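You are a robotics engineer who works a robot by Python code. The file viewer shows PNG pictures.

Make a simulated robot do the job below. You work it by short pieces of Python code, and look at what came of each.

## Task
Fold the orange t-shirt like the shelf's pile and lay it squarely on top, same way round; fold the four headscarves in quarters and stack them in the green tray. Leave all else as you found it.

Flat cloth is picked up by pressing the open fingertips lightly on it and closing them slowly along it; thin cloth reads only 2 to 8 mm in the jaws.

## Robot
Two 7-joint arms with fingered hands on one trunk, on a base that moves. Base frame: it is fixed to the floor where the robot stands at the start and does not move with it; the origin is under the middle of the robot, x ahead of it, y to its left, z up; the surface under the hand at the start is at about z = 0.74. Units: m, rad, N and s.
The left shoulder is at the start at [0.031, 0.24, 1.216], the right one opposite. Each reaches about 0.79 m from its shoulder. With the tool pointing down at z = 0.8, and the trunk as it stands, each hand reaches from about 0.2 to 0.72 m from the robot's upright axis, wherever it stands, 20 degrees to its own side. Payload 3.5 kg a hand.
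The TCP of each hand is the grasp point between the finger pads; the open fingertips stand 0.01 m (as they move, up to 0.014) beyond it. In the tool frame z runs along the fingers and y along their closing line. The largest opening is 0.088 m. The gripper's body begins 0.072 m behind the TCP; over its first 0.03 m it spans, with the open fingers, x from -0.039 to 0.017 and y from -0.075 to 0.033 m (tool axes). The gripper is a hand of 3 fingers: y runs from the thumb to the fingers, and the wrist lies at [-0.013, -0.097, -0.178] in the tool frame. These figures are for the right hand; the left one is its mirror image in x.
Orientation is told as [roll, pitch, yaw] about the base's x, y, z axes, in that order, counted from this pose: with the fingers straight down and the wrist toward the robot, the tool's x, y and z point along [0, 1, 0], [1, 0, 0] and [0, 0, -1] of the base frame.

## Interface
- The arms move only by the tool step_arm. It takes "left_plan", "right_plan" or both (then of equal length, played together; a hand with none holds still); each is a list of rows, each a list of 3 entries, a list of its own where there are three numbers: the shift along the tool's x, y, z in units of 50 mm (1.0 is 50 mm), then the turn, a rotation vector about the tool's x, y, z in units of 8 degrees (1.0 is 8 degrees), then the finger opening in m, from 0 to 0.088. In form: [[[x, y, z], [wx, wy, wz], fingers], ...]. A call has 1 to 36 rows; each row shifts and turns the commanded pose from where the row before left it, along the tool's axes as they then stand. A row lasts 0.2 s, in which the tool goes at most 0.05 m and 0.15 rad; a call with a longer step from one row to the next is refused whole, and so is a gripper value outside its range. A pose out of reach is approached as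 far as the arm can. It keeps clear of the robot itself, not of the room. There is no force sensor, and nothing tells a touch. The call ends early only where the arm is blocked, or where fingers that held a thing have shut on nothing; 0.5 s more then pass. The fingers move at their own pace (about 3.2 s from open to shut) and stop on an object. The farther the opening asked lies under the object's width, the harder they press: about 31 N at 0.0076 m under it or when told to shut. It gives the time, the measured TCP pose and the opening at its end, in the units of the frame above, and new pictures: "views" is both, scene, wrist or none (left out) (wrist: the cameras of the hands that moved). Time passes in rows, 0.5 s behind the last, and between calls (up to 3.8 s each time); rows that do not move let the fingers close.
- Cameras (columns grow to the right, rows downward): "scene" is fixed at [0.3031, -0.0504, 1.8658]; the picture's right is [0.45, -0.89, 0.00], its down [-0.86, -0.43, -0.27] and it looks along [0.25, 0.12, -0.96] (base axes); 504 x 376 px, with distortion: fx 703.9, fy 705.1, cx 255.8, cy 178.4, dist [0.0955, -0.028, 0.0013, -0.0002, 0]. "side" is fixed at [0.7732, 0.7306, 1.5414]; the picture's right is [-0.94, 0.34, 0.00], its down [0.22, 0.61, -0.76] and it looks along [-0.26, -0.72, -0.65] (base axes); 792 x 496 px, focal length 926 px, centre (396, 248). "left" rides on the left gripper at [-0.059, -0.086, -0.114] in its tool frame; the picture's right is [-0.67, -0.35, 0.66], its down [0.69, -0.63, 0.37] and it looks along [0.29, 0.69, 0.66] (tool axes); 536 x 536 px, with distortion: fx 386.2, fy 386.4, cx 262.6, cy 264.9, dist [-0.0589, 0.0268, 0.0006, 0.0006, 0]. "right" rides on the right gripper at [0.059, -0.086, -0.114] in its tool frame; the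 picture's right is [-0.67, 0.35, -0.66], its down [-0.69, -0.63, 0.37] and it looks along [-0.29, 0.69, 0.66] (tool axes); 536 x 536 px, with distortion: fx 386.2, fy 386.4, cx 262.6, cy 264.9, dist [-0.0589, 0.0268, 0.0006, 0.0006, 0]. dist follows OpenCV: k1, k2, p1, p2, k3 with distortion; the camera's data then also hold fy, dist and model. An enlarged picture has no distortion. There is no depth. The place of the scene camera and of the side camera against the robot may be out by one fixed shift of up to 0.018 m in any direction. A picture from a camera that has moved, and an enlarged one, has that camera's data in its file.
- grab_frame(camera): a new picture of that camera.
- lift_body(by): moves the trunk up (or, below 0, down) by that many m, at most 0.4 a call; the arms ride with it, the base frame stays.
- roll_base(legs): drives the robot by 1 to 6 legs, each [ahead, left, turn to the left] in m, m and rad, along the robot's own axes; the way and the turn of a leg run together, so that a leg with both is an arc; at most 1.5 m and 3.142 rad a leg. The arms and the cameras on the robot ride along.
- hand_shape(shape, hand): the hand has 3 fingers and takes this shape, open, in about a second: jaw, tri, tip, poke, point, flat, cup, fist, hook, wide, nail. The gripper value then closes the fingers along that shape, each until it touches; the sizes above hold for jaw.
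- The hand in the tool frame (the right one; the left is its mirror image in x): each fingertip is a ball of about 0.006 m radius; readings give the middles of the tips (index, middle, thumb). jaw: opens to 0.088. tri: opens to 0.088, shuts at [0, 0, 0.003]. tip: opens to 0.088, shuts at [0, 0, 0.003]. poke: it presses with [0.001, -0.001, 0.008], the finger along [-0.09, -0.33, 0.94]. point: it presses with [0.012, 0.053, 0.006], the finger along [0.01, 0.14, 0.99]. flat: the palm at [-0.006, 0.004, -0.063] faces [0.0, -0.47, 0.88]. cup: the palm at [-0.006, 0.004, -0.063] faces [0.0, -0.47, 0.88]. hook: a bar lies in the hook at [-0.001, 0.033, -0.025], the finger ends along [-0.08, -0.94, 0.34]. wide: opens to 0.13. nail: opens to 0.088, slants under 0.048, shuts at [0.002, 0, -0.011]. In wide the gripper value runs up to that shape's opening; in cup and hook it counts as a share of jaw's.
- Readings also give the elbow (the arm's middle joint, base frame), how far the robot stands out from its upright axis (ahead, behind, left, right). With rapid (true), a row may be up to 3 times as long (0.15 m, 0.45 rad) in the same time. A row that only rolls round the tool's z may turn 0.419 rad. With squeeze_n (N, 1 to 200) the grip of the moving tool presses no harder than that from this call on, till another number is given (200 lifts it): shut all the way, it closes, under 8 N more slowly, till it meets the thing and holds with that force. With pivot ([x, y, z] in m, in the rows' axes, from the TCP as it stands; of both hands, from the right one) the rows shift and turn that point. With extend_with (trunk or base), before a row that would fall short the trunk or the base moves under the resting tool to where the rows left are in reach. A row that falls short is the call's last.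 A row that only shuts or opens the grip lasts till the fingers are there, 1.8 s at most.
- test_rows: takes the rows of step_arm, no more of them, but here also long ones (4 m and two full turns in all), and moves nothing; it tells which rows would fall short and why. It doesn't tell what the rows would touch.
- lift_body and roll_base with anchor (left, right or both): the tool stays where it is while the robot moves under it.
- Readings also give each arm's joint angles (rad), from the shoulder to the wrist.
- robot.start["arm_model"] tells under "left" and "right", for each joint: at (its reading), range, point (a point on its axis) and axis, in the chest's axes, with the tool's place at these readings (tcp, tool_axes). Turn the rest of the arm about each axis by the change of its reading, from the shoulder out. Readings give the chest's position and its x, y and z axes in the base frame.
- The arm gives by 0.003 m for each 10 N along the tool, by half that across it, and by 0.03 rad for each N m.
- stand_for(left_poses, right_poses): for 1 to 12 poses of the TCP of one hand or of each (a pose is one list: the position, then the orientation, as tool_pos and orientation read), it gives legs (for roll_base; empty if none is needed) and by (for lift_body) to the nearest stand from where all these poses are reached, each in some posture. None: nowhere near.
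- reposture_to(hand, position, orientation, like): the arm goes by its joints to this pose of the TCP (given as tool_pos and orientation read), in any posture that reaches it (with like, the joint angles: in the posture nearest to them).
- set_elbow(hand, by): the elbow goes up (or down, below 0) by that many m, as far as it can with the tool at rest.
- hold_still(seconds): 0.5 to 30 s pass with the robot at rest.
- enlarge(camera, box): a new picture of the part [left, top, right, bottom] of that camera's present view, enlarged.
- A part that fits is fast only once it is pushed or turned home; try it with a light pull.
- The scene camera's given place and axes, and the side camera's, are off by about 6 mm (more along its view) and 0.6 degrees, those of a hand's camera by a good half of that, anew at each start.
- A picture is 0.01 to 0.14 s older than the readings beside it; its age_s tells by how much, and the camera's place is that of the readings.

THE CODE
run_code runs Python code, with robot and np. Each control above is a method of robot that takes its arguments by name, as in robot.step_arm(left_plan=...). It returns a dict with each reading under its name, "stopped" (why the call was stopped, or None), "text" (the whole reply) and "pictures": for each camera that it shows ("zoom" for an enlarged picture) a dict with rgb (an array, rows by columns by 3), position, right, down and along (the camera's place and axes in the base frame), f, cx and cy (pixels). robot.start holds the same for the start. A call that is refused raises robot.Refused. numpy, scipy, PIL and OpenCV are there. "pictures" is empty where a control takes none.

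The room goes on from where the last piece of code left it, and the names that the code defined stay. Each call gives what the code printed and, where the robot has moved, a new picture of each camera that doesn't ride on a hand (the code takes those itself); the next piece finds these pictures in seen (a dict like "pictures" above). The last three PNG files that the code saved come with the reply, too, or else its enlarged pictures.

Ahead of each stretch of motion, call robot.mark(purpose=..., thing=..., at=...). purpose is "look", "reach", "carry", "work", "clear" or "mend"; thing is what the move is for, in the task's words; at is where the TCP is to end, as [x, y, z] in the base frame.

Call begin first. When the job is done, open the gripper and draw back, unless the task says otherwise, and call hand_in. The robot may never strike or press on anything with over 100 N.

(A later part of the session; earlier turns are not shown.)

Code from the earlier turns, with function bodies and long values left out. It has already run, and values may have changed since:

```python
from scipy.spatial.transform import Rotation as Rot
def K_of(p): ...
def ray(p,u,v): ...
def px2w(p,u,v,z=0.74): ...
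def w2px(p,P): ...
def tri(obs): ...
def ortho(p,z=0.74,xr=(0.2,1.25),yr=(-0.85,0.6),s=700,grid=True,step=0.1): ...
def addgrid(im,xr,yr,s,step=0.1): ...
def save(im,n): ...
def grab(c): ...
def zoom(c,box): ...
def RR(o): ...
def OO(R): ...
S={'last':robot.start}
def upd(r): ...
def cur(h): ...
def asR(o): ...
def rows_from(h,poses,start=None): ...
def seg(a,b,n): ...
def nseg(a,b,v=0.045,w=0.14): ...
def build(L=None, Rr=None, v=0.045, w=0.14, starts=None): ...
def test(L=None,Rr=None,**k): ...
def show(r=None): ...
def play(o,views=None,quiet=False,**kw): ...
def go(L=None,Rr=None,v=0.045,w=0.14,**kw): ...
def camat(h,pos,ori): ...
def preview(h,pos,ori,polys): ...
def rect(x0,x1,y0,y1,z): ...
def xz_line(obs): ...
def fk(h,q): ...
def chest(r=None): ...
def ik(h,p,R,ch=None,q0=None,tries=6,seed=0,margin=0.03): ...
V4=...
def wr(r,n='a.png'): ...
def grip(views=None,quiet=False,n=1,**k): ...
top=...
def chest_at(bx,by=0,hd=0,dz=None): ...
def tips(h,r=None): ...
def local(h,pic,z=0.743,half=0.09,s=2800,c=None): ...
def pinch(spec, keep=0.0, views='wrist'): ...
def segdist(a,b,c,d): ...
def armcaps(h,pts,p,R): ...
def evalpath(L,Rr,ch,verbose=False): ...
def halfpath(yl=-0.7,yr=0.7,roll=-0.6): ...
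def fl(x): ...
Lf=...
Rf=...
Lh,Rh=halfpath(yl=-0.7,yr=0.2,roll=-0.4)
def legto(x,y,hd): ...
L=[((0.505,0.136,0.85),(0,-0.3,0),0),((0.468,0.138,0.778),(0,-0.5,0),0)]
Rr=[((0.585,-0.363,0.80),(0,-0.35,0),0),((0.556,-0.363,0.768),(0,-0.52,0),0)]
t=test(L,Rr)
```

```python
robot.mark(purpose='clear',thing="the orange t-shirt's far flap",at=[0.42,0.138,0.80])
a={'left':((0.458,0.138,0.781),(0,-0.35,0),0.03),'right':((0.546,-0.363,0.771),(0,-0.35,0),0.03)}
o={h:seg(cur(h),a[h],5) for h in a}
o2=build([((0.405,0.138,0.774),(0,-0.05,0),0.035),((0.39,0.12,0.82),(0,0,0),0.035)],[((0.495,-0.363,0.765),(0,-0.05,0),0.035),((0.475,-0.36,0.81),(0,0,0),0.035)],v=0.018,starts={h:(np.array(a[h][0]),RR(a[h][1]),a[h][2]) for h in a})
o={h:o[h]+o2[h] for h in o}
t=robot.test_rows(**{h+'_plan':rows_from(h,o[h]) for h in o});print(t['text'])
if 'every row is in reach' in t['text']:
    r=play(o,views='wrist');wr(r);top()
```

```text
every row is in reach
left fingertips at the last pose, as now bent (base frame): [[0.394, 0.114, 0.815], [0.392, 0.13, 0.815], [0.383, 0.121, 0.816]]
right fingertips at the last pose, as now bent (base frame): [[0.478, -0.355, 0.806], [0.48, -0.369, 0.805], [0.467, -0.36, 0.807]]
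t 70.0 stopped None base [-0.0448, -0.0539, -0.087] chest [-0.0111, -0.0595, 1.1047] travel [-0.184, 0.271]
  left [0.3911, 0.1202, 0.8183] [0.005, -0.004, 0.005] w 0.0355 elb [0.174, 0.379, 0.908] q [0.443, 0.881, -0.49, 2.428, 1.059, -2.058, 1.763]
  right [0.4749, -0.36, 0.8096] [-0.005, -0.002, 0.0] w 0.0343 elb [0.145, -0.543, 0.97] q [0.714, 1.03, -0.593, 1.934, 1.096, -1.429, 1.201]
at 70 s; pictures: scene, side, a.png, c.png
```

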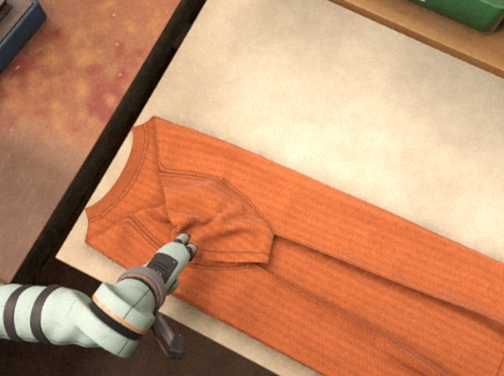

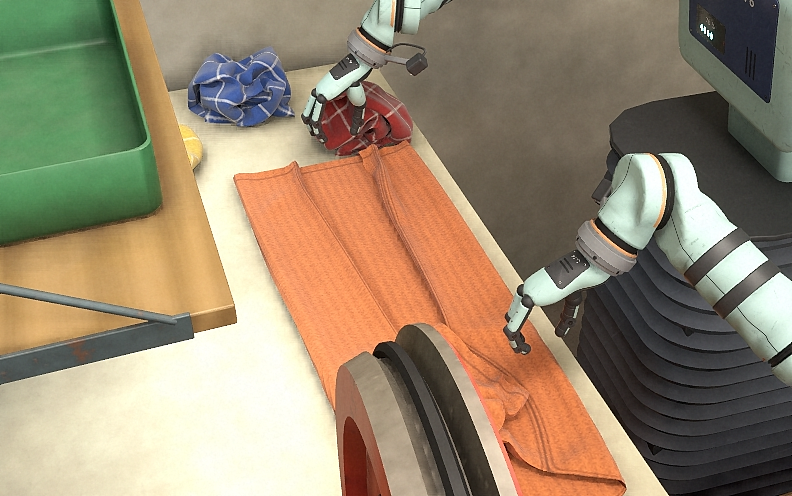

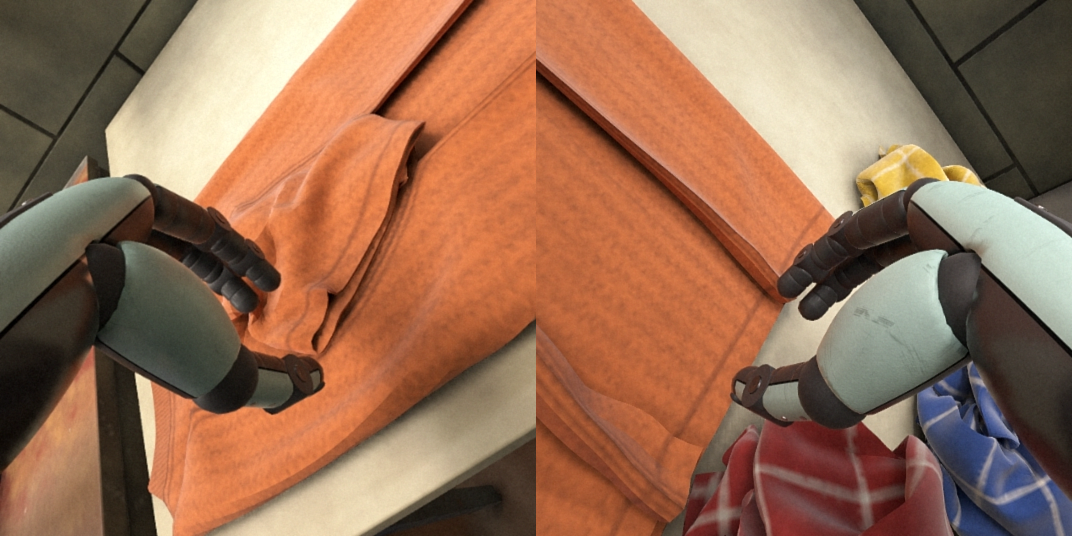

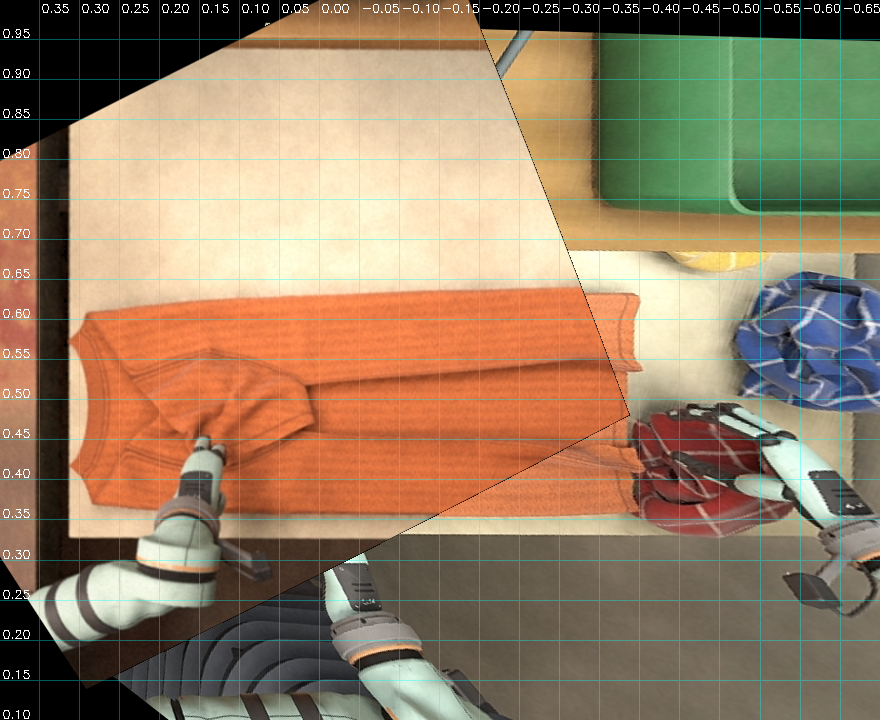

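```python
def rollyaw(roll,yaw,pit=0): return Rot.from_euler('x',roll).as_matrix()@RR((0,pit,yaw))
Lh=[((0.617,-0.362,0.75),rollyaw(-0.1,-0.35,0.06)),((0.61,-0.27,0.90),rollyaw(-0.15,-0.35)),((0.605,-0.05,0.99),rollyaw(-0.4,-0.35))]
Rh=[((0.377,-0.362,0.75),rollyaw(0.15,0.1,-0.06)),((0.38,-0.27,0.90),rollyaw(0.1,0.1)),((0.385,-0.05,0.99),rollyaw(-0.2,0.1))]
for b in [(0.05,-0.09,-0.3),(0.04,-0.11,-0.35),(0.06,-0.1,-0.35)]:
    print(b);evalpath(Lh,Rh,chest_at(*b),True)
Lh2=[Lh[2],((0.60,0.16,0.92),rollyaw(-0.7,-0.35)),((0.597,0.262,0.775),rollyaw(-0.9,-0.35))]
Rh2=[Rh[2],((0.385,0.16,0.92),rollyaw(-0.45,0.1)),((0.387,0.262,0.775),rollyaw(-0.6,0.1))]
for b in [(-0.02,0.16,-0.1),(-0.02,0.2,-0.05),(0.0,0.22,-0.1)]:
    print(b);evalpath(Lh2,Rh2,chest_at(*b),True)
save(ortho(r['pictures']['right'],0.748,(0.33,0.68),(-0.45,-0.2),2000,True,0.02),'a.png')
```

```text
(0.05, -0.09, -0.3)
(np.float64(0.0), np.float64(0.0), np.float64(0.108)) [ 0.43 -0.04  0.96] [ 0.05 -0.59  0.92] [ 1.27  0.06 -0.94  0.89  0.76 -1.29  1.42] [ 0.33  0.99 -0.67  2.3   0.75 -1.16  1.12]
(np.float64(0.0), np.float64(0.011), np.float64(0.087)) [0.47 0.06 0.96] [ 0.19 -0.43  0.84] [ 1.17  0.39 -0.71  1.66  1.06 -1.87  1.64] [ 0.63  0.25 -0.42  2.48  1.67 -2.83  1.84]
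(np.float64(0.0), np.float64(0.0), np.float64(0.05)) [0.42 0.28 0.97] [ 0.37 -0.31  1.12] [ 0.73  0.98 -0.12  2.19  1.51 -1.72  1.47] [ 1.85  0.05 -1.1   1.94  2.21 -2.74  2.79]
(0.04, -0.11, -0.35)
(np.float64(0.0), np.float64(0.0), np.float64(0.108)) [ 0.44 -0.03  0.94] [ 0.05 -0.59  0.9 ] [ 1.18  0.19 -0.88  1.06  0.77 -1.37  1.45] [ 0.44  0.87 -0.75  2.26  0.76 -1.24  1.13]
(np.float64(0.0), np.float64(0.0), np.float64(0.087)) [0.47 0.06 0.96] [ 0.21 -0.54  0.93] [ 1.1   0.49 -0.64  1.75  1.09 -1.9   1.64] [ 0.94  0.58 -0.77  2.46  1.43 -2.25  1.86]
(np.float64(0.0), np.float64(0.0), np.float64(0.033)) [0.4  0.27 0.98] [ 0.35 -0.31  1.12] [ 0.6   1.06  0.02  2.19  1.55 -1.66  1.39] [ 1.86 -0.06 -1.08  1.8   2.07 -2.66  2.63]
(0.06, -0.1, -0.35)
(np.float64(0.0), np.float64(0.0), np.float64(0.108)) [ 0.45 -0.03  0.94] [ 0.05 -0.59  0.91] [ 1.17  0.16 -0.91  1.1   0.76 -1.41  1.51] [ 0.38  0.93 -0.72  2.31  0.74 -1.21  1.12]
(np.float64(0.0), np.float64(0.008), np.float64(0.087)) [0.49 0.06 0.95] [ 0.14 -0.26  0.83] [ 1.09  0.46 -0.66  1.78  1.09 -1.97  1.71] [ 0.35 -0.37 -0.35  2.48  1.04 -2.83  1.08]
(np.float64(0.0), np.float64(0.069), np.float64(0.027)) [0.42 0.27 0.97] [ 0.26 -0.26  0.9 ] [ 0.6   1.02  0.03  2.27  1.55 -1.75  1.48] [ 0.93 -0.37 -0.94  2.02  1.06 -2.83  1.86]
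(-0.02, 0.16, -0.1)
(np.float64(0.0), np.float64(0.0), np.float64(0.077)) [0.37 0.28 1.03] [ 0.25 -0.31  1.09] [ 1.47  0.1  -0.55  1.12  0.98 -1.44  1.25] [ 1.33  1.09 -0.75  2.45  1.95 -2.35  2.06]
(np.float64(0.0), np.float64(0.0), np.float64(0.073)) [0.31 0.48 0.91] [ 0.35 -0.06  1.12] [ 0.85  0.55 -0.34  1.68  1.22 -1.16  0.96] [ 1.8   0.28 -1.38  1.91  2.06 -2.58  2.61]
(np.float64(0.0), np.float64(0.0), np.float64(0.057)) [0.24 0.51 0.87] [0.28 0.06 0.98] [ 0.55  0.58 -0.25  1.36  1.8  -0.77  0.03] [ 1.43 -0.27 -1.43  1.15  1.45 -2.48  2.21]
(-0.02, 0.2, -0.05)
(np.float64(0.0), np.float64(0.002), np.float64(0.077)) [0.35 0.28 1.07] [ 0.24 -0.27  1.01] [ 1.64 -0.06 -0.6   0.78  0.96 -1.24  1.16] [ 0.95  1.   -0.27  2.48  2.25 -2.83  2.17]
(np.float64(0.0), np.float64(0.0), np.float64(0.073)) [0.32 0.49 0.92] [ 0.36 -0.06  1.1 ] [ 0.97  0.45 -0.46  1.58  1.14 -1.1   1.01] [ 1.7   0.45 -1.33  2.09  2.21 -2.8   2.8 ]
(np.float64(0.0), np.float64(0.0), np.float64(0.068)) [0.25 0.55 0.88] [0.3  0.06 0.95] [ 0.68  0.56 -0.46  1.32  1.76 -0.62  0.07] [ 1.3  -0.09 -1.38  1.42  1.61 -2.81  2.47]
(0.0, 0.22, -0.1)
(np.float64(0.0), np.float64(0.007), np.float64(0.077)) [0.38 0.3  1.05] [ 0.23 -0.26  1.  ] [ 1.59 -0.02 -0.62  0.92  0.93 -1.34  1.29] [ 0.92  0.98 -0.23  2.48  2.28 -2.83  2.11]
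(np.float64(0.0), np.float64(0.0), np.float64(0.073)) [0.34 0.51 0.91] [ 0.37 -0.06  1.11] [ 0.92  0.49 -0.47  1.71  1.06 -1.14  1.15] [ 1.72  0.45 -1.36  2.16  2.22 -2.78  2.82]
(np.float64(0.0), np.float64(0.0), np.float64(0.068)) [0.27 0.59 0.89] [0.32 0.06 0.97] [ 0.62  0.67 -0.57  1.48  1.63 -0.46  0.23] [ 1.35 -0.07 -1.47  1.51  1.73 -2.83  2.59]
at 70 s; pictures: a.png
```

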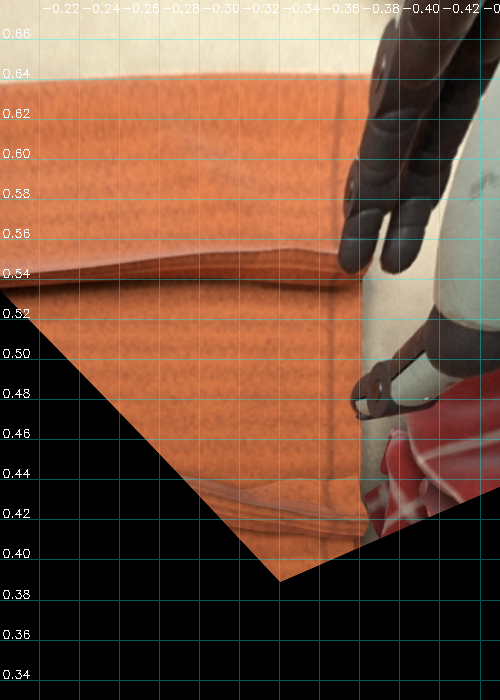

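```python
z=zoom('scene',(0,220,160,376));save(z['rgb'],'a.png')
save(ortho(grab('scene'),0.74,(0.1,0.8),(0.1,0.7),900),'b.png')
for y in (0.1,0.2,0.3,0.4,0.5):
    print(y,robot.stand_for(left_poses=[[0.75,y+0.24,0.9,0,0,0]],right_poses=[[0.75,y-0.24,0.9,0,0,0]])['text'].replace('\n',' '))
```

```text
0.1 legs: [[0.15, 0.075, 0.0]] by: -0.1
0.2 legs: [[0.225, 0.0, 0.0]] by: -0.1
0.3 legs: [[0.225, 0.075, 0.0]] by: -0.1
0.4 legs: [[0.075, 0.225, 0.0]] by: -0.1
0.5 legs: None by: None
at 70 s; pictures: scene, side, a.png, b.png
```

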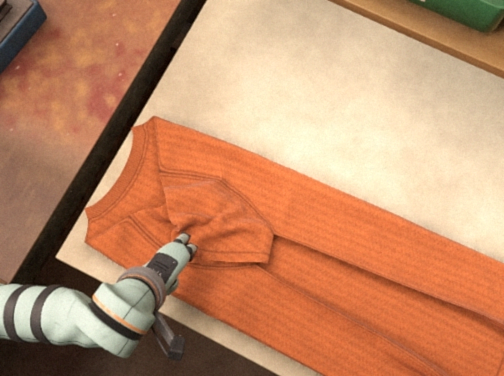

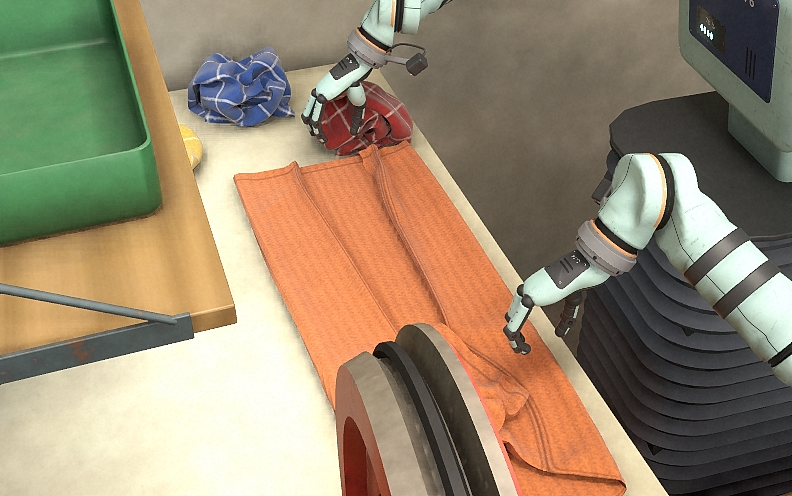

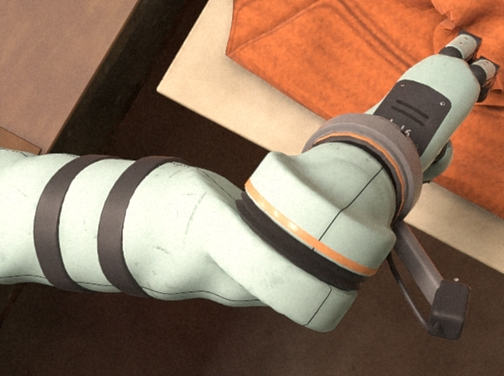

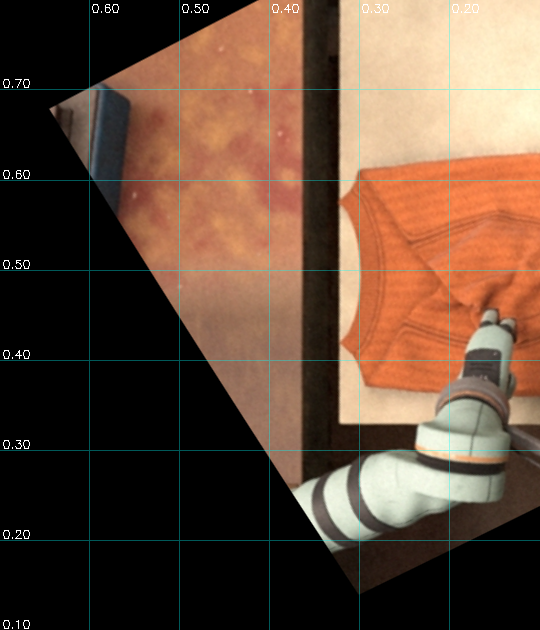

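```python
Lh2=[((0.605,-0.05,0.93),rollyaw(-0.4,-0.3)),((0.60,0.16,0.89),rollyaw(-0.7,-0.25)),((0.597,0.262,0.775),rollyaw(-0.8,-0.2))]
Rh2=[((0.385,-0.05,0.93),rollyaw(-0.1,0.15)),((0.385,0.16,0.89),rollyaw(-0.35,0.25)),((0.387,0.262,0.775),rollyaw(-0.5,0.3))]
for b in [(-0.02,0.11,-0.1),(-0.02,0.11,0.0),(0.0,0.11,0.1),(-0.02,0.08,0.1)]:
    print(b);evalpath(Lh2,Rh2,chest_at(*b),True)
pl=grab('left');save(ortho(pl,0.74,(0.1,0.8),(0.2,0.8),900),'b.png');save(ortho(V4,0.74,(0.1,0.8),(0.2,1.0),900),'a.png')
```

```text
(-0.02, 0.11, -0.1)
(np.float64(0.0), np.float64(0.0), np.float64(0.079)) [0.37 0.28 0.98] [ 0.26 -0.33  1.02] [ 1.28  0.2  -0.59  1.3   0.94 -1.42  1.29] [ 1.16  0.89 -0.81  2.44  1.66 -2.3   2.04]
(np.float64(0.0), np.float64(0.0), np.float64(0.076)) [0.29 0.46 0.91] [ 0.34 -0.1   1.04] [ 0.76  0.65 -0.33  1.7   1.26 -1.1   0.98] [ 1.56  0.15 -1.24  1.82  1.77 -2.56  2.35]
(np.float64(0.0), np.float64(0.0), np.float64(0.063)) [0.23 0.5  0.89] [0.27 0.03 0.98] [ 0.53  0.7  -0.25  1.44  1.63 -0.81  0.35] [ 1.38 -0.35 -1.3   1.05  1.16 -2.19  1.8 ]
(-0.02, 0.11, 0.0)
(np.float64(0.0), np.float64(0.008), np.float64(0.079)) [0.35 0.28 1.  ] [ 0.27 -0.29  0.95] [ 1.37  0.09 -0.64  1.14  0.95 -1.32  1.21] [ 0.9   0.77 -0.5   2.48  1.99 -2.83  2.28]
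(np.float64(0.0), np.float64(0.0), np.float64(0.076)) [0.28 0.46 0.92] [ 0.36 -0.09  1.02] [ 0.88  0.56 -0.43  1.59  1.27 -1.08  0.93] [ 1.47  0.23 -1.19  1.91  1.97 -2.83  2.6 ]
(np.float64(0.0), np.float64(0.0), np.float64(0.059)) [0.23 0.49 0.89] [0.28 0.02 0.95] [ 0.66  0.62 -0.35  1.34  1.63 -0.83  0.32] [ 1.27 -0.25 -1.22  1.19  1.16 -2.36  1.91]
(0.0, 0.11, 0.1)
(np.float64(0.0), np.float64(0.04), np.float64(0.068)) [0.35 0.28 1.01] [ 0.33 -0.3   0.98] [ 1.42 -0.02 -0.7   1.08  0.95 -1.28  1.2 ] [ 0.91  0.92 -0.47  2.48  2.2  -2.83  2.41]
(np.float64(0.0), np.float64(0.0), np.float64(0.076)) [0.28 0.46 0.92] [ 0.41 -0.07  1.05] [ 0.94  0.48 -0.51  1.57  1.25 -1.07  0.94] [ 1.56  0.35 -1.28  2.05  2.14 -2.83  2.85]
(np.float64(0.0), np.float64(0.0), np.float64(0.06)) [0.23 0.49 0.89] [0.31 0.03 0.93] [ 0.73  0.56 -0.45  1.33  1.62 -0.82  0.32] [ 1.18 -0.16 -1.19  1.36  1.31 -2.64  2.15]
(-0.02, 0.08, 0.1)
(np.float64(0.0), np.float64(0.02), np.float64(0.079)) [0.33 0.26 1.  ] [ 0.32 -0.31  0.99] [ 1.41  0.03 -0.65  1.07  0.99 -1.27  1.11] [ 1.    0.87 -0.6   2.48  2.1  -2.83  2.49]
(np.float64(0.0), np.float64(0.0), np.float64(0.076)) [0.27 0.43 0.92] [ 0.38 -0.08  1.04] [ 0.95  0.49 -0.45  1.47  1.35 -1.09  0.8 ] [ 1.52  0.26 -1.22  1.89  2.04 -2.83  2.71]
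(np.float64(0.0), np.float64(0.0), np.float64(0.034)) [0.22 0.45 0.89] [0.29 0.02 0.96] [ 0.77  0.52 -0.34  1.18  1.71 -0.93  0.19] [ 1.3  -0.24 -1.2   1.13  1.2  -2.38  1.96]
at 70 s; pictures: b.png, a.png
```

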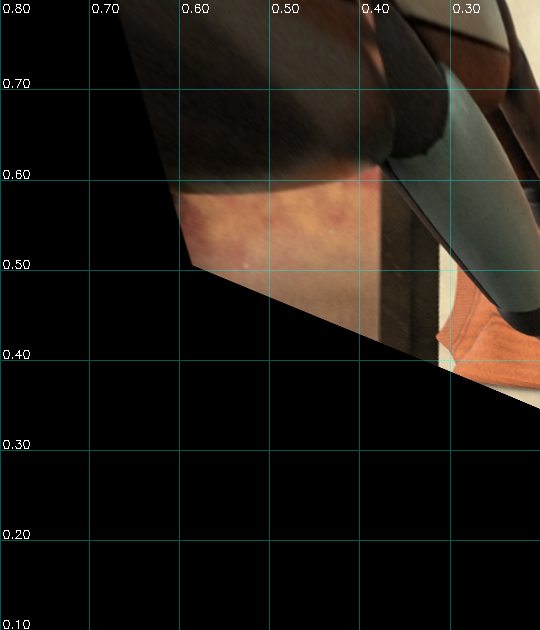

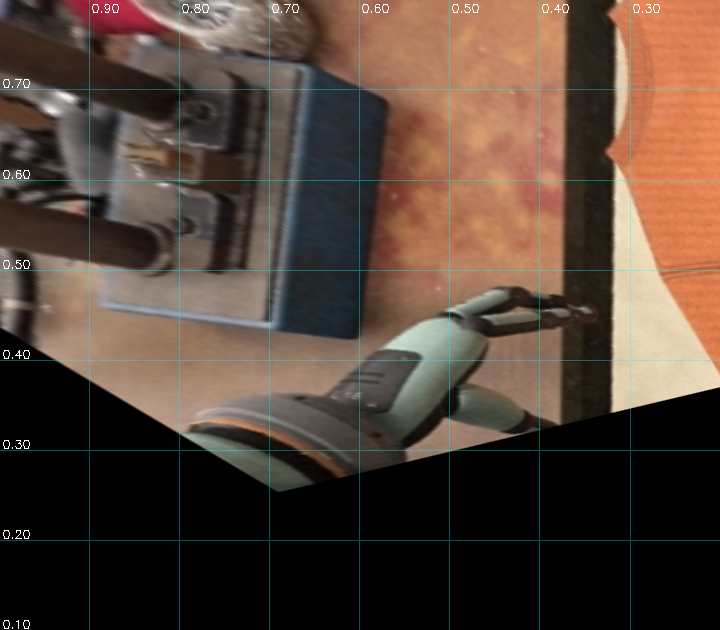

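```python
robot.mark(purpose='reach',thing="the orange t-shirt's hem corners",at=[0.617,-0.362,0.75])
L=[((0.55,-0.12,0.815),(0,0,-0.1),0.04)]
Rr=[((0.385,-0.345,0.81),(0,0,0.1),0.04)]
t=test(L,Rr)
if 'every row is in reach' in t['text']:
    r=go(L,Rr)
    r=upd(robot.roll_base(legs=[legto(0.045,-0.095,-0.33)],anchor='right'));show(r);print(r['stands out'])
    L=[((0.619,-0.362,0.772),rollyaw(-0.05,-0.3,0.06),0.04)]
    Rr=[((0.376,-0.360,0.772),rollyaw(0.0,0.05,-0.06),0.04)]
    t=test(L,Rr)
    if 'every row is in reach' in t['text']:
        r=go(L,Rr,v=0.03,views='wrist');wr(r,'b.png');print(r['stands out'])
        save(np.hstack([local(h,r['pictures'][h],0.746) for h in ('left','right')]),'a.png')
```

```text
every row is in reach
left fingertips at the last pose, as now bent (base frame): [[0.571, -0.128, 0.813], [0.574, -0.113, 0.813], [0.525, -0.118, 0.814]]
right fingertips at the last pose, as now bent (base frame): [[0.407, -0.338, 0.808], [0.409, -0.351, 0.808], [0.361, -0.347, 0.808]]
t 72.0 stopped None base [-0.0448, -0.0539, -0.087] chest [-0.0106, -0.0605, 1.1047] travel [-0.184, 0.271]
  left [0.549, -0.1209, 0.8159] [0.003, 0.005, -0.098] w 0.0396 elb [0.319, 0.15, 0.94] q [1.133, 0.262, -0.785, 1.422, 0.874, -1.81, 1.571]
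  right [0.3854, -0.345, 0.8112] [0.0, -0.004, 0.101] w 0.0388 elb [0.087, -0.573, 0.986] q [0.499, 1.187, -0.539, 2.269, 1.058, -1.401, 1.276]
t 74.6 stopped None base [0.045, -0.0963, -0.334] chest [0.0752, -0.1083, 1.1047] travel [-0.184, 0.27]
  left [0.6043, -0.3004, 0.8159] [0.002, 0.004, -0.339] w 0.0396 elb [0.445, 0.018, 0.94] q [1.131, 0.262, -0.785, 1.424, 0.873, -1.81, 1.571]
  right [0.3834, -0.3437, 0.8109] [0.0, -0.002, 0.101] w 0.0388 elb [0.116, -0.589, 0.929] q [0.661, 0.895, -0.78, 2.405, 1.019, -1.71, 1.398]
[0.65, 0.26, 0.31, 0.51]
every row is in reach
left fingertips at the last pose, as now bent (base frame): [[0.643, -0.374, 0.768], [0.647, -0.36, 0.768], [0.594, -0.354, 0.771]]
right fingertips at the last pose, as now bent (base frame): [[0.402, -0.353, 0.77], [0.403, -0.367, 0.77], [0.351, -0.361, 0.767]]
t 75.8 stopped None base [0.045, -0.0962, -0.334] chest [0.0752, -0.1088, 1.1047] travel [-0.184, 0.27]
  left [0.6199, -0.362, 0.7718] [-0.045, 0.042, -0.3] w 0.0396 elb [0.429, -0.048, 0.964] q [1.265, 0.072, -0.836, 0.939, 0.766, -1.47, 1.471]
  right [0.3764, -0.3597, 0.7717] [0.002, -0.057, 0.052] w 0.0388 elb [0.074, -0.587, 0.915] q [0.508, 0.916, -0.794, 2.37, 0.759, -1.52, 1.33]
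[0.68, 0.26, 0.31, 0.53]
at 76 s; pictures: scene, side, b.png, a.png
```

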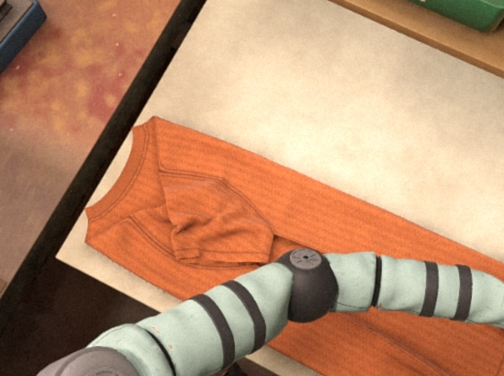

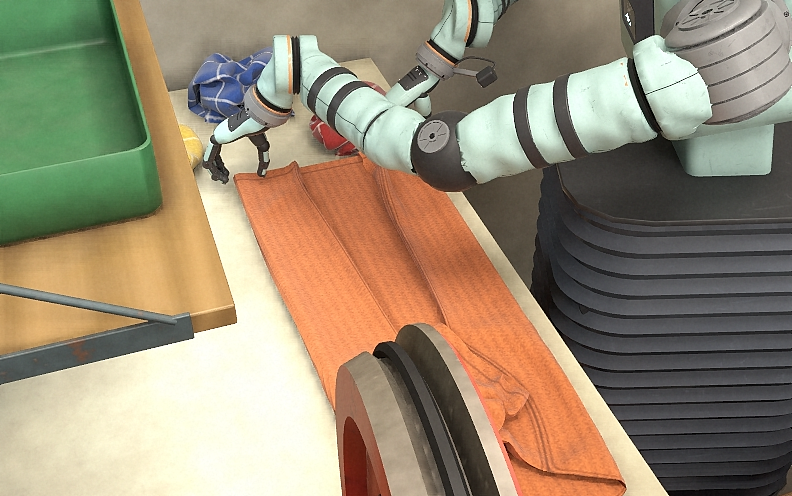

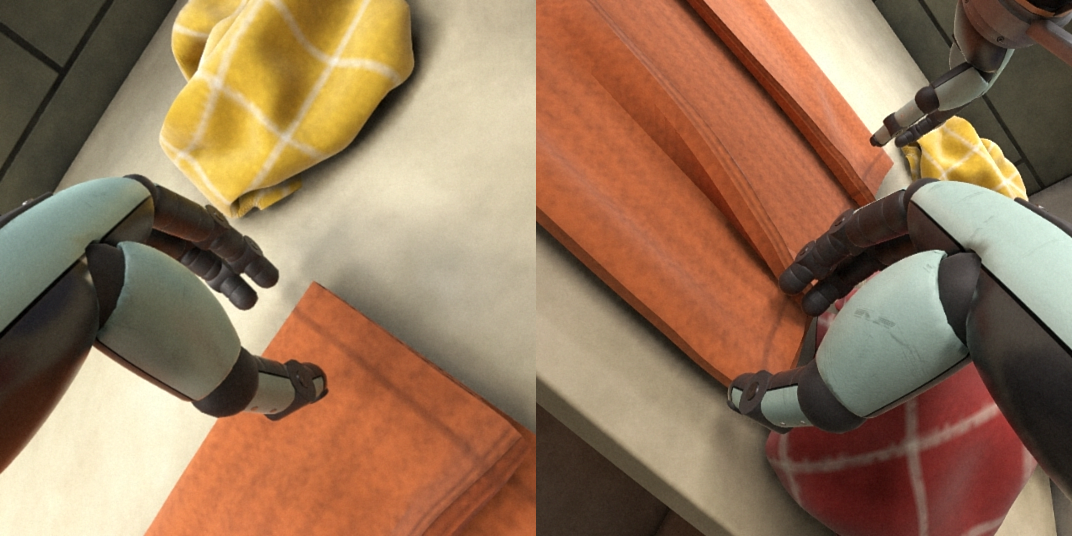

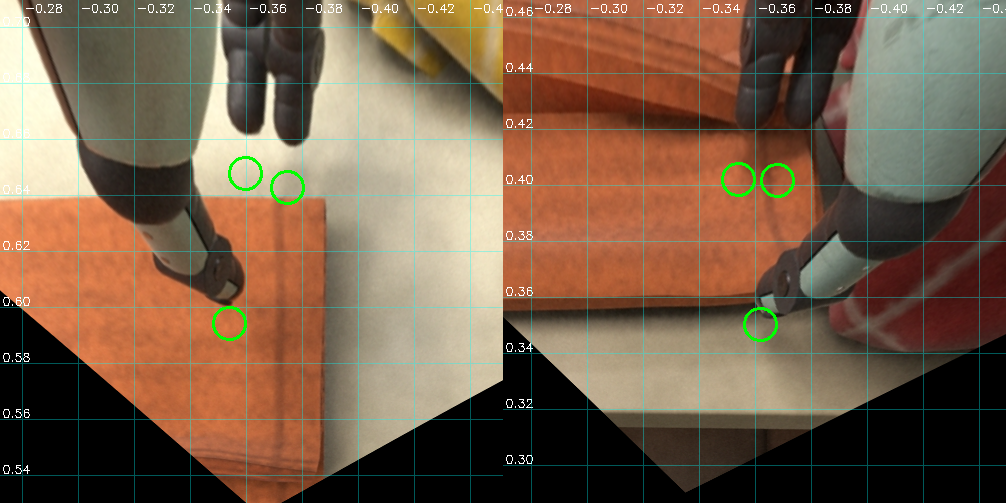

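```python
r=pinch({'left':((0.620,-0.357,0.749),rollyaw(-0.05,-0.3,0.05),0.04),'right':((0.375,-0.357,0.749),rollyaw(0.0,0.05,-0.05),0.04)},keep={'left':1,'right':-1});wr(r,'b.png')
print(r['left_fingertips'],r['right_fingertips'])
robot.mark(purpose='work',thing="the orange t-shirt: fold it in half, hem to collar",at=[0.597,0.262,0.775])
L=[((0.603,-0.335,0.81),rollyaw(-0.1,-0.3),0)]
Rr=[((0.392,-0.34,0.81),rollyaw(0.0,0.05),0)]
r=go(L,Rr,v=0.02,views='wrist');wr(r);print(r['left_fingertips'],r['right_fingertips'])
```

```text
t 79.1 stopped None base [0.045, -0.0962, -0.334] chest [0.0733, -0.1079, 1.1048] travel [-0.184, 0.27]
  left [0.6004, -0.3518, 0.752] [-0.052, 0.037, -0.309] w 0.0 elb [0.423, -0.032, 0.941] q [1.178, 0.094, -0.853, 1.047, 0.723, -1.489, 1.511]
  right [0.3952, -0.3561, 0.7526] [-0.002, -0.058, 0.052] w 0.0 elb [0.086, -0.576, 0.904] q [0.531, 0.857, -0.82, 2.262, 0.717, -1.466, 1.283]
[[-0.0046, 0.0026, 0.0037], [0.0096, 0.0023, 0.0035], [-0.0005, -0.0103, 0.0022]] [[0.0051, 0.0027, 0.0031], [-0.0091, 0.0027, 0.002], [-0.0002, -0.0114, 0.0019]]
t 81.2 stopped None base [0.045, -0.0963, -0.334] chest [0.0752, -0.1087, 1.1049] travel [-0.184, 0.27]
  left [0.6032, -0.3346, 0.807] [-0.092, -0.026, -0.297] w 0.0 elb [0.437, -0.001, 0.939] q [1.143, 0.195, -0.798, 1.325, 0.771, -1.667, 1.604]
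  right [0.3919, -0.3404, 0.8069] [-0.003, 0.005, 0.051] w 0.0 elb [0.124, -0.575, 0.916] q [0.661, 0.827, -0.773, 2.37, 1.014, -1.794, 1.447]
[[-0.0046, 0.0026, 0.0037], [0.0093, -0.0001, 0.0044], [-0.0005, -0.0103, 0.0022]] [[0.0051, 0.0027, 0.0031], [-0.0072, 0.0024, 0.0033], [-0.0002, -0.0114, 0.0019]]
at 82 s; pictures: scene, side, b.png, a.png
```

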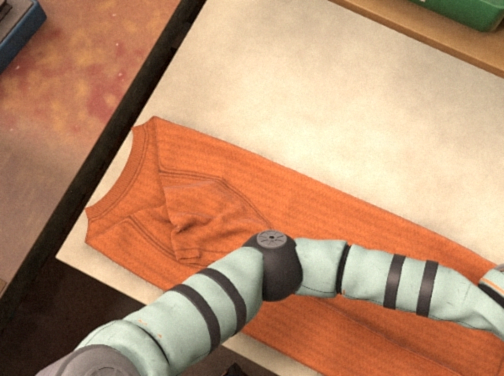

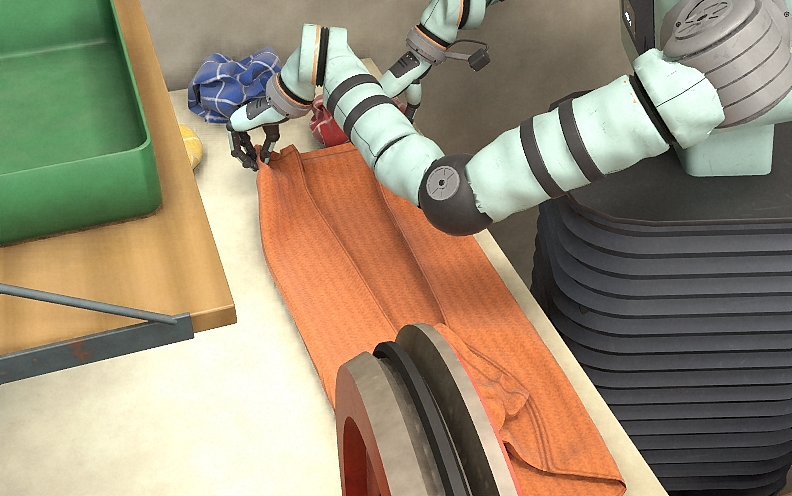

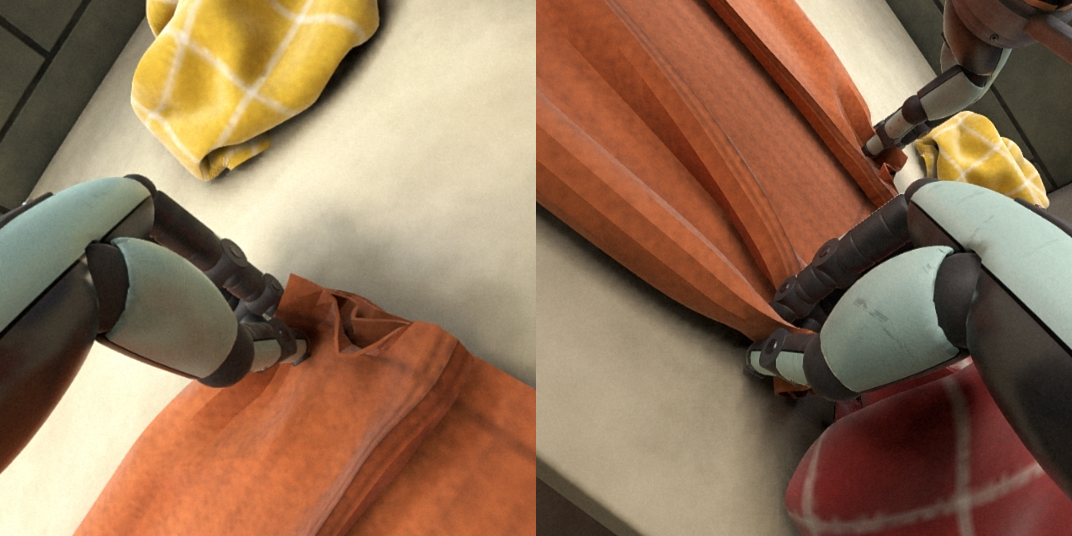

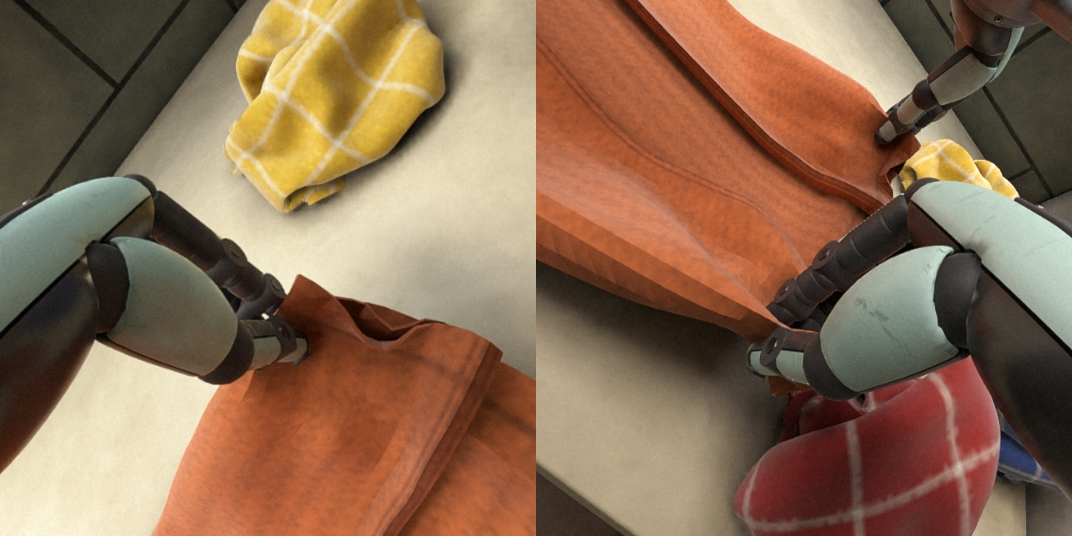

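```python
L=[((0.607,-0.24,0.895),rollyaw(-0.2,-0.3),0),((0.608,-0.06,0.945),rollyaw(-0.4,-0.3),0)]
Rr=[((0.386,-0.24,0.895),rollyaw(-0.03,0.08),0),((0.386,-0.06,0.945),rollyaw(-0.15,0.12),0)]
t=test(L,Rr)
if 'every row is in reach' in t['text']:
    r=go(L,Rr,v=0.035,views='wrist');wr(r);print(r['stands out'])
```

```text
every row is in reach
left fingertips at the last pose, as now bent (base frame): [[0.608, -0.066, 0.943], [0.609, -0.053, 0.938], [0.596, -0.058, 0.941]]
right fingertips at the last pose, as now bent (base frame): [[0.39, -0.055, 0.942], [0.391, -0.068, 0.944], [0.377, -0.062, 0.943]]
t 84.9 stopped None base [0.045, -0.0962, -0.334] chest [0.0759, -0.1063, 1.1049] travel [-0.184, 0.27]
  left [0.6069, -0.0585, 0.9443] [-0.386, -0.117, -0.278] w 0.0 elb [0.399, 0.258, 0.936] q [0.611, 0.881, -0.094, 2.19, 1.361, -1.712, 1.442]
  right [0.3879, -0.0591, 0.9463] [-0.141, 0.017, 0.113] w 0.0 elb [0.357, -0.337, 1.135] q [1.885, 0.113, -1.269, 1.972, 1.822, -2.248, 2.496]
[0.55, 0.26, 0.53, 0.31]
at 85 s; pictures: scene, side, a.png
```

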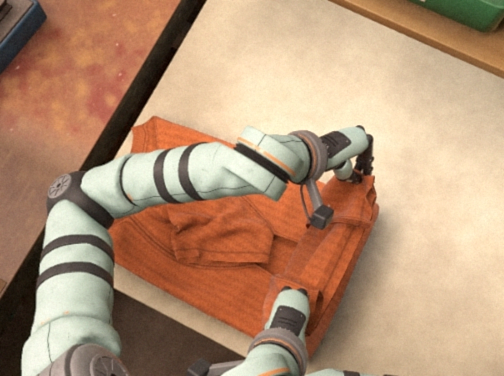

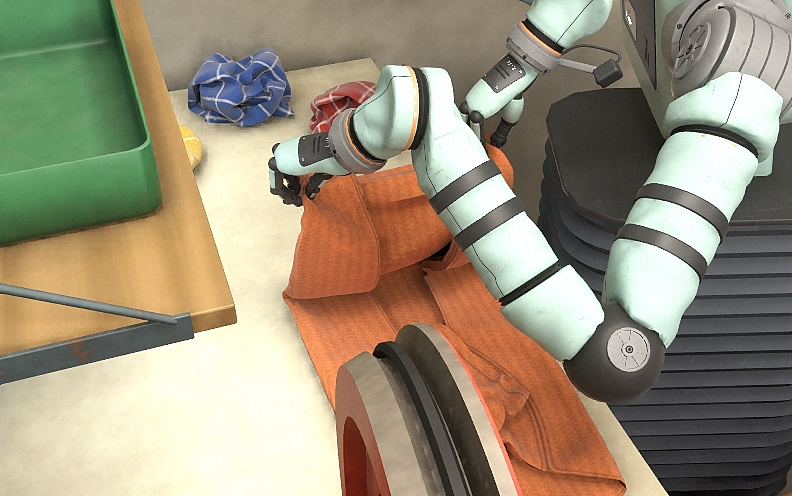

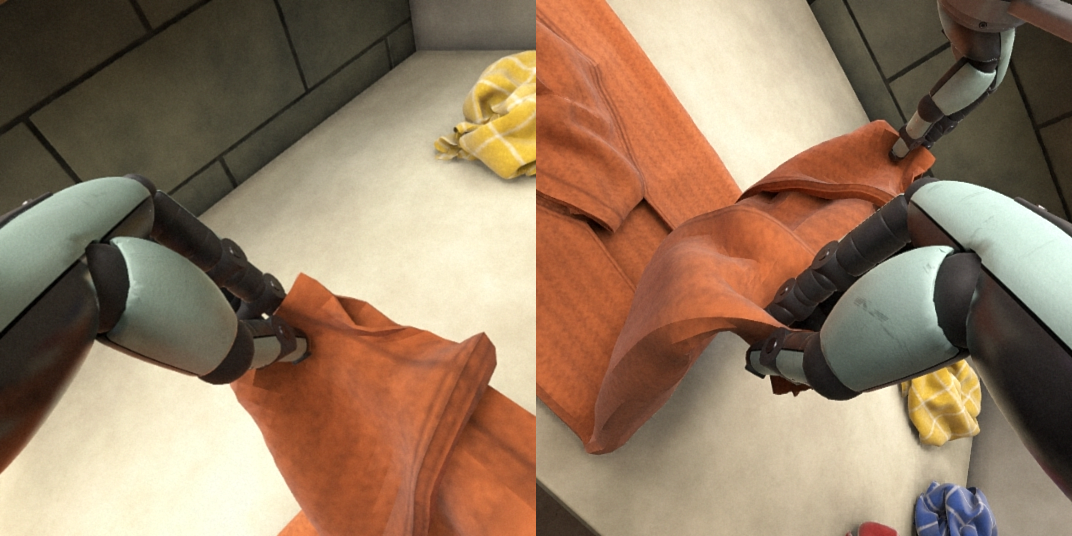

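```python
r=upd(robot.roll_base(legs=[legto(-0.02,0.10,-0.1)],anchor='both'));show(r);print(r['stands out'])
for rl,rr in [(-1.1,-0.75),(-1.1,-0.6),(-0.9,-0.6)]:
    L=[((0.606,0.06,0.94),rollyaw(-0.75,-0.25),0),((0.604,0.18,0.895),rollyaw(rl,-0.2),0),((0.602,0.255,0.80),rollyaw(rl,-0.15),0)]
    Rr=[((0.385,0.06,0.94),rollyaw(-0.45,0.15),0),((0.384,0.18,0.895),rollyaw(rr,0.2),0),((0.384,0.255,0.80),rollyaw(rr,0.25),0)]
    t=test(L,Rr)
    evalpath(L,Rr,chest(),True)
```

```text
t 90.2 stopped None base [-0.0222, 0.0951, -0.102] chest [0.0126, 0.0894, 1.1047] travel [-0.184, 0.27]
  left [0.6067, -0.0668, 0.9435] [-0.386, -0.119, -0.272] w 0.0 elb [0.365, 0.264, 0.989] q [1.311, 0.199, -0.583, 1.288, 0.962, -1.445, 1.3]
  right [0.3872, -0.0669, 0.9458] [-0.148, 0.012, 0.112] w 0.0 elb [0.274, -0.348, 1.105] q [1.461, 1.019, -1.065, 2.438, 1.695, -2.126, 2.121]
[0.68, 0.24, 0.3, 0.47]
right hand would fall short: row 6, 7, 8, 9 (row 6: the arm would meet the robot's body; short by 0.022 m and 0.052 rad; no clear posture reaches the last pose from here; it does with the base 0.0 m ahead and 0.2 to the left; with extend_with the robot looks for a place from which the rows are in reach)
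left fingertips at the last pose, as now bent (base frame): [[0.604, 0.25, 0.803], [0.603, 0.256, 0.79], [0.592, 0.253, 0.798]]
right fingertips at the last pose, as now bent (base frame): [[0.386, 0.257, 0.793], [0.39, 0.248, 0.802], [0.374, 0.251, 0.799]]
(np.float64(0.0), np.float64(0.0), np.float64(0.082)) [0.33 0.38 0.92] [ 0.35 -0.17  1.15] [ 0.94  0.48 -0.38  1.65  1.13 -1.2   1.17] [ 1.86  0.44 -1.39  2.05  2.03 -2.44  2.47]
(np.float64(0.0), np.float64(0.0), np.float64(0.079)) [0.25 0.46 0.89] [0.31 0.   1.12] [ 0.62  0.65 -0.21  1.59  1.64 -0.81  0.64] [ 1.93 -0.13 -1.5   1.35  2.11 -2.55  2.29]
(np.float64(0.0), np.float64(0.055), np.float64(0.031)) [0.22 0.47 0.87] [0.28 0.05 1.08] [ 0.51  0.62 -0.11  1.33  1.98 -0.89  0.19] [ 1.6  -0.37 -1.4   0.89  1.53 -2.39  1.98]
right hand would fall short: row 8, 9 (row 8: the arm would meet the robot's body; short by 0.041 m and 0.017 rad; no clear posture reaches the last pose from here; it does with the base 0.0 m ahead and 0.2 to the left; with extend_with the robot looks for a place from which the rows are in reach)
left fingertips at the last pose, as now bent (base frame): [[0.604, 0.25, 0.803], [0.603, 0.256, 0.79], [0.592, 0.253, 0.798]]
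right fingertips at the last pose, as now bent (base frame): [[0.387, 0.258, 0.794], [0.39, 0.248, 0.801], [0.374, 0.251, 0.798]]
(np.float64(0.0), np.float64(0.0), np.float64(0.082)) [0.33 0.38 0.92] [ 0.35 -0.17  1.15] [ 0.94  0.48 -0.38  1.65  1.13 -1.2   1.17] [ 1.86  0.44 -1.39  2.05  2.03 -2.44  2.47]
(np.float64(0.0), np.float64(0.0), np.float64(0.084)) [0.25 0.46 0.89] [ 0.33 -0.03  1.11] [ 0.62  0.65 -0.21  1.59  1.64 -0.81  0.64] [ 1.87 -0.05 -1.44  1.48  1.99 -2.49  2.32]
(np.float64(0.0), np.float64(0.006), np.float64(0.04)) [0.22 0.47 0.87] [0.28 0.04 1.05] [ 0.51  0.62 -0.11  1.33  1.98 -0.89  0.19] [ 1.76 -0.37 -1.57  0.98  1.62 -2.06  1.92]
right hand would fall short: row 8, 9 (row 8: the arm would meet the robot's body; short by 0.041 m and 0.017 rad; no clear posture reaches the last pose from here; it does with the base 0.0 m ahead and 0.2 to the left; with extend_with the robot looks for a place from which the rows are in reach)
left fingertips at the last pose, as now bent (base frame): [[0.604, 0.249, 0.802], [0.603, 0.258, 0.791], [0.592, 0.254, 0.798]]
right fingertips at the last pose, as now bent (base frame): [[0.387, 0.258, 0.794], [0.39, 0.248, 0.801], [0.374, 0.251, 0.798]]
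(np.float64(0.0), np.float64(0.0), np.float64(0.082)) [0.33 0.38 0.92] [ 0.35 -0.17  1.15] [ 0.94  0.48 -0.38  1.65  1.13 -1.2   1.17] [ 1.86  0.44 -1.39  2.05  2.03 -2.44  2.47]
(np.float64(0.0), np.float64(0.0), np.float64(0.083)) [0.27 0.46 0.9 ] [ 0.33 -0.03  1.11] [ 0.67  0.67 -0.22  1.65  1.45 -0.97  0.83] [ 1.87 -0.05 -1.44  1.48  1.99 -2.49  2.32]
(np.float64(0.0), np.float64(0.006), np.float64(0.045)) [0.23 0.48 0.88] [0.28 0.04 1.05] [ 0.53  0.67 -0.16  1.44  1.69 -0.9   0.4 ] [ 1.76 -0.37 -1.57  0.98  1.62 -2.06  1.92]
at 92 s; pictures: scene, side
```

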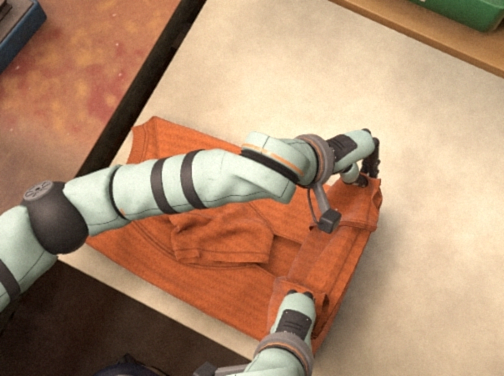

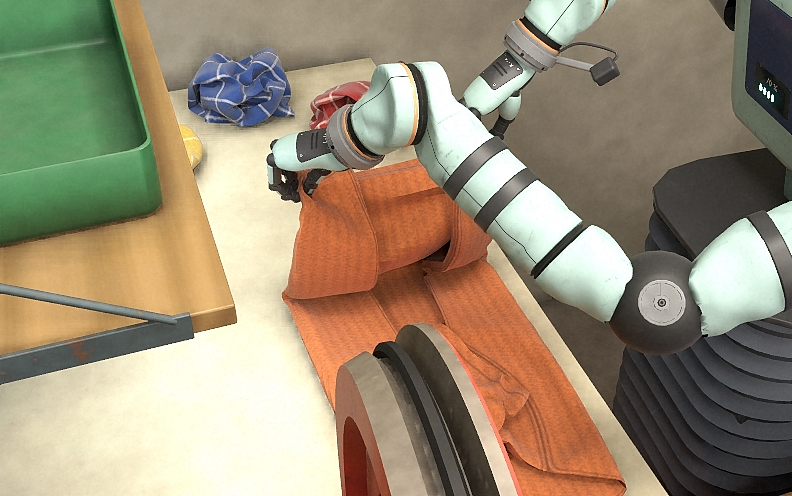

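```python
L=[((0.606,0.09,0.935),rollyaw(-0.75,-0.25),0),((0.604,0.18,0.895),rollyaw(-1.0,-0.2),0),((0.602,0.262,0.785),rollyaw(-1.0,-0.15),0)]
Rr=[((0.385,0.09,0.935),rollyaw(-0.45,0.15),0),((0.384,0.18,0.895),rollyaw(-0.65,0.15),0),((0.384,0.262,0.785),rollyaw(-0.7,0.15),0)]
for b in [(0.0,0.14,0.05),(0.02,0.13,0.15),(0.03,0.13,0.25),(0.0,0.15,0.15)]:
    print(b);evalpath(L,Rr,chest_at(*b),True)
print(robot.stand_for(left_poses=[list(w[0])+list(OO(w[1])) for w in L],right_poses=[list(w[0])+list(OO(w[1])) for w in Rr])['text'])
```

```text
(0.0, 0.14, 0.05)
(np.float64(0.0), np.float64(0.0), np.float64(0.082)) [0.32 0.42 0.93] [ 0.4  -0.11  1.18] [ 1.04  0.3  -0.5   1.54  1.08 -1.16  1.15] [ 1.9   0.63 -1.49  2.29  2.15 -2.44  2.72]
(np.float64(0.0), np.float64(0.0), np.float64(0.083)) [0.27 0.48 0.89] [0.39 0.02 1.16] [ 0.8   0.45 -0.39  1.56  1.36 -0.89  0.83] [ 1.97  0.19 -1.6   1.83  2.25 -2.49  2.67]
(np.float64(0.0), np.float64(0.0), np.float64(0.045)) [0.23 0.5  0.87] [0.34 0.09 1.03] [ 0.66  0.49 -0.34  1.32  1.71 -0.8   0.3 ] [ 1.63 -0.2  -1.61  1.23  1.9  -2.53  2.46]
(0.02, 0.13, 0.15)
(np.float64(0.0), np.float64(0.0), np.float64(0.082)) [0.32 0.41 0.93] [ 0.44 -0.08  1.2 ] [ 1.07  0.22 -0.54  1.52  1.09 -1.17  1.12] [ 1.97  0.65 -1.54  2.39  2.25 -2.42  2.9 ]
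(np.float64(0.0), np.float64(0.0), np.float64(0.083)) [0.26 0.47 0.89] [0.42 0.04 1.17] [ 0.84  0.37 -0.43  1.54  1.38 -0.91  0.8 ] [ 2.    0.23 -1.64  1.91  2.35 -2.48  2.82]
(np.float64(0.0), np.float64(0.0), np.float64(0.038)) [0.23 0.49 0.87] [0.37 0.1  1.04] [ 0.7   0.42 -0.38  1.3   1.71 -0.85  0.29] [ 1.68 -0.14 -1.67  1.33  2.07 -2.56  2.64]
(0.03, 0.13, 0.25)
(np.float64(0.0), np.float64(0.0), np.float64(0.082)) [0.31 0.41 0.93] [ 0.41 -0.01  1.32] [ 1.12  0.11 -0.59  1.44  1.09 -1.14  1.07] [ 2.46  0.62 -1.97  2.48  2.01 -1.68  2.68]
(np.float64(0.0), np.float64(0.0), np.float64(0.083)) [0.26 0.46 0.89] [0.38 0.1  1.27] [ 0.9   0.27 -0.49  1.47  1.39 -0.92  0.75] [ 2.4   0.2  -1.96  2.01  2.25 -1.77  2.52]
(np.float64(0.0), np.float64(0.0), np.float64(0.032)) [0.23 0.48 0.87] [0.36 0.17 1.15] [ 0.78  0.32 -0.43  1.22  1.71 -0.88  0.26] [ 2.12 -0.18 -2.06  1.44  2.22 -1.83  2.41]
(0.0, 0.15, 0.15)
(np.float64(0.0), np.float64(0.0), np.float64(0.082)) [0.31 0.41 0.94] [ 0.42 -0.1   1.19] [ 1.14  0.17 -0.55  1.38  1.08 -1.1   1.07] [ 1.9   0.76 -1.52  2.41  2.19 -2.44  2.81]
(np.float64(0.0), np.float64(0.0), np.float64(0.083)) [0.26 0.47 0.9 ] [0.41 0.03 1.16] [ 0.91  0.32 -0.46  1.43  1.37 -0.87  0.77] [ 1.96  0.32 -1.64  1.96  2.31 -2.5   2.79]
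(np.float64(0.0), np.float64(0.0), np.float64(0.041)) [0.23 0.49 0.87] [0.37 0.1  1.04] [ 0.78  0.37 -0.4   1.2   1.71 -0.82  0.26] [ 1.65 -0.05 -1.66  1.4   2.03 -2.57  2.63]
legs: [[0.0, 0.0, 0.524]]
by: -0.1
at 94 s; pictures: scene, side
```

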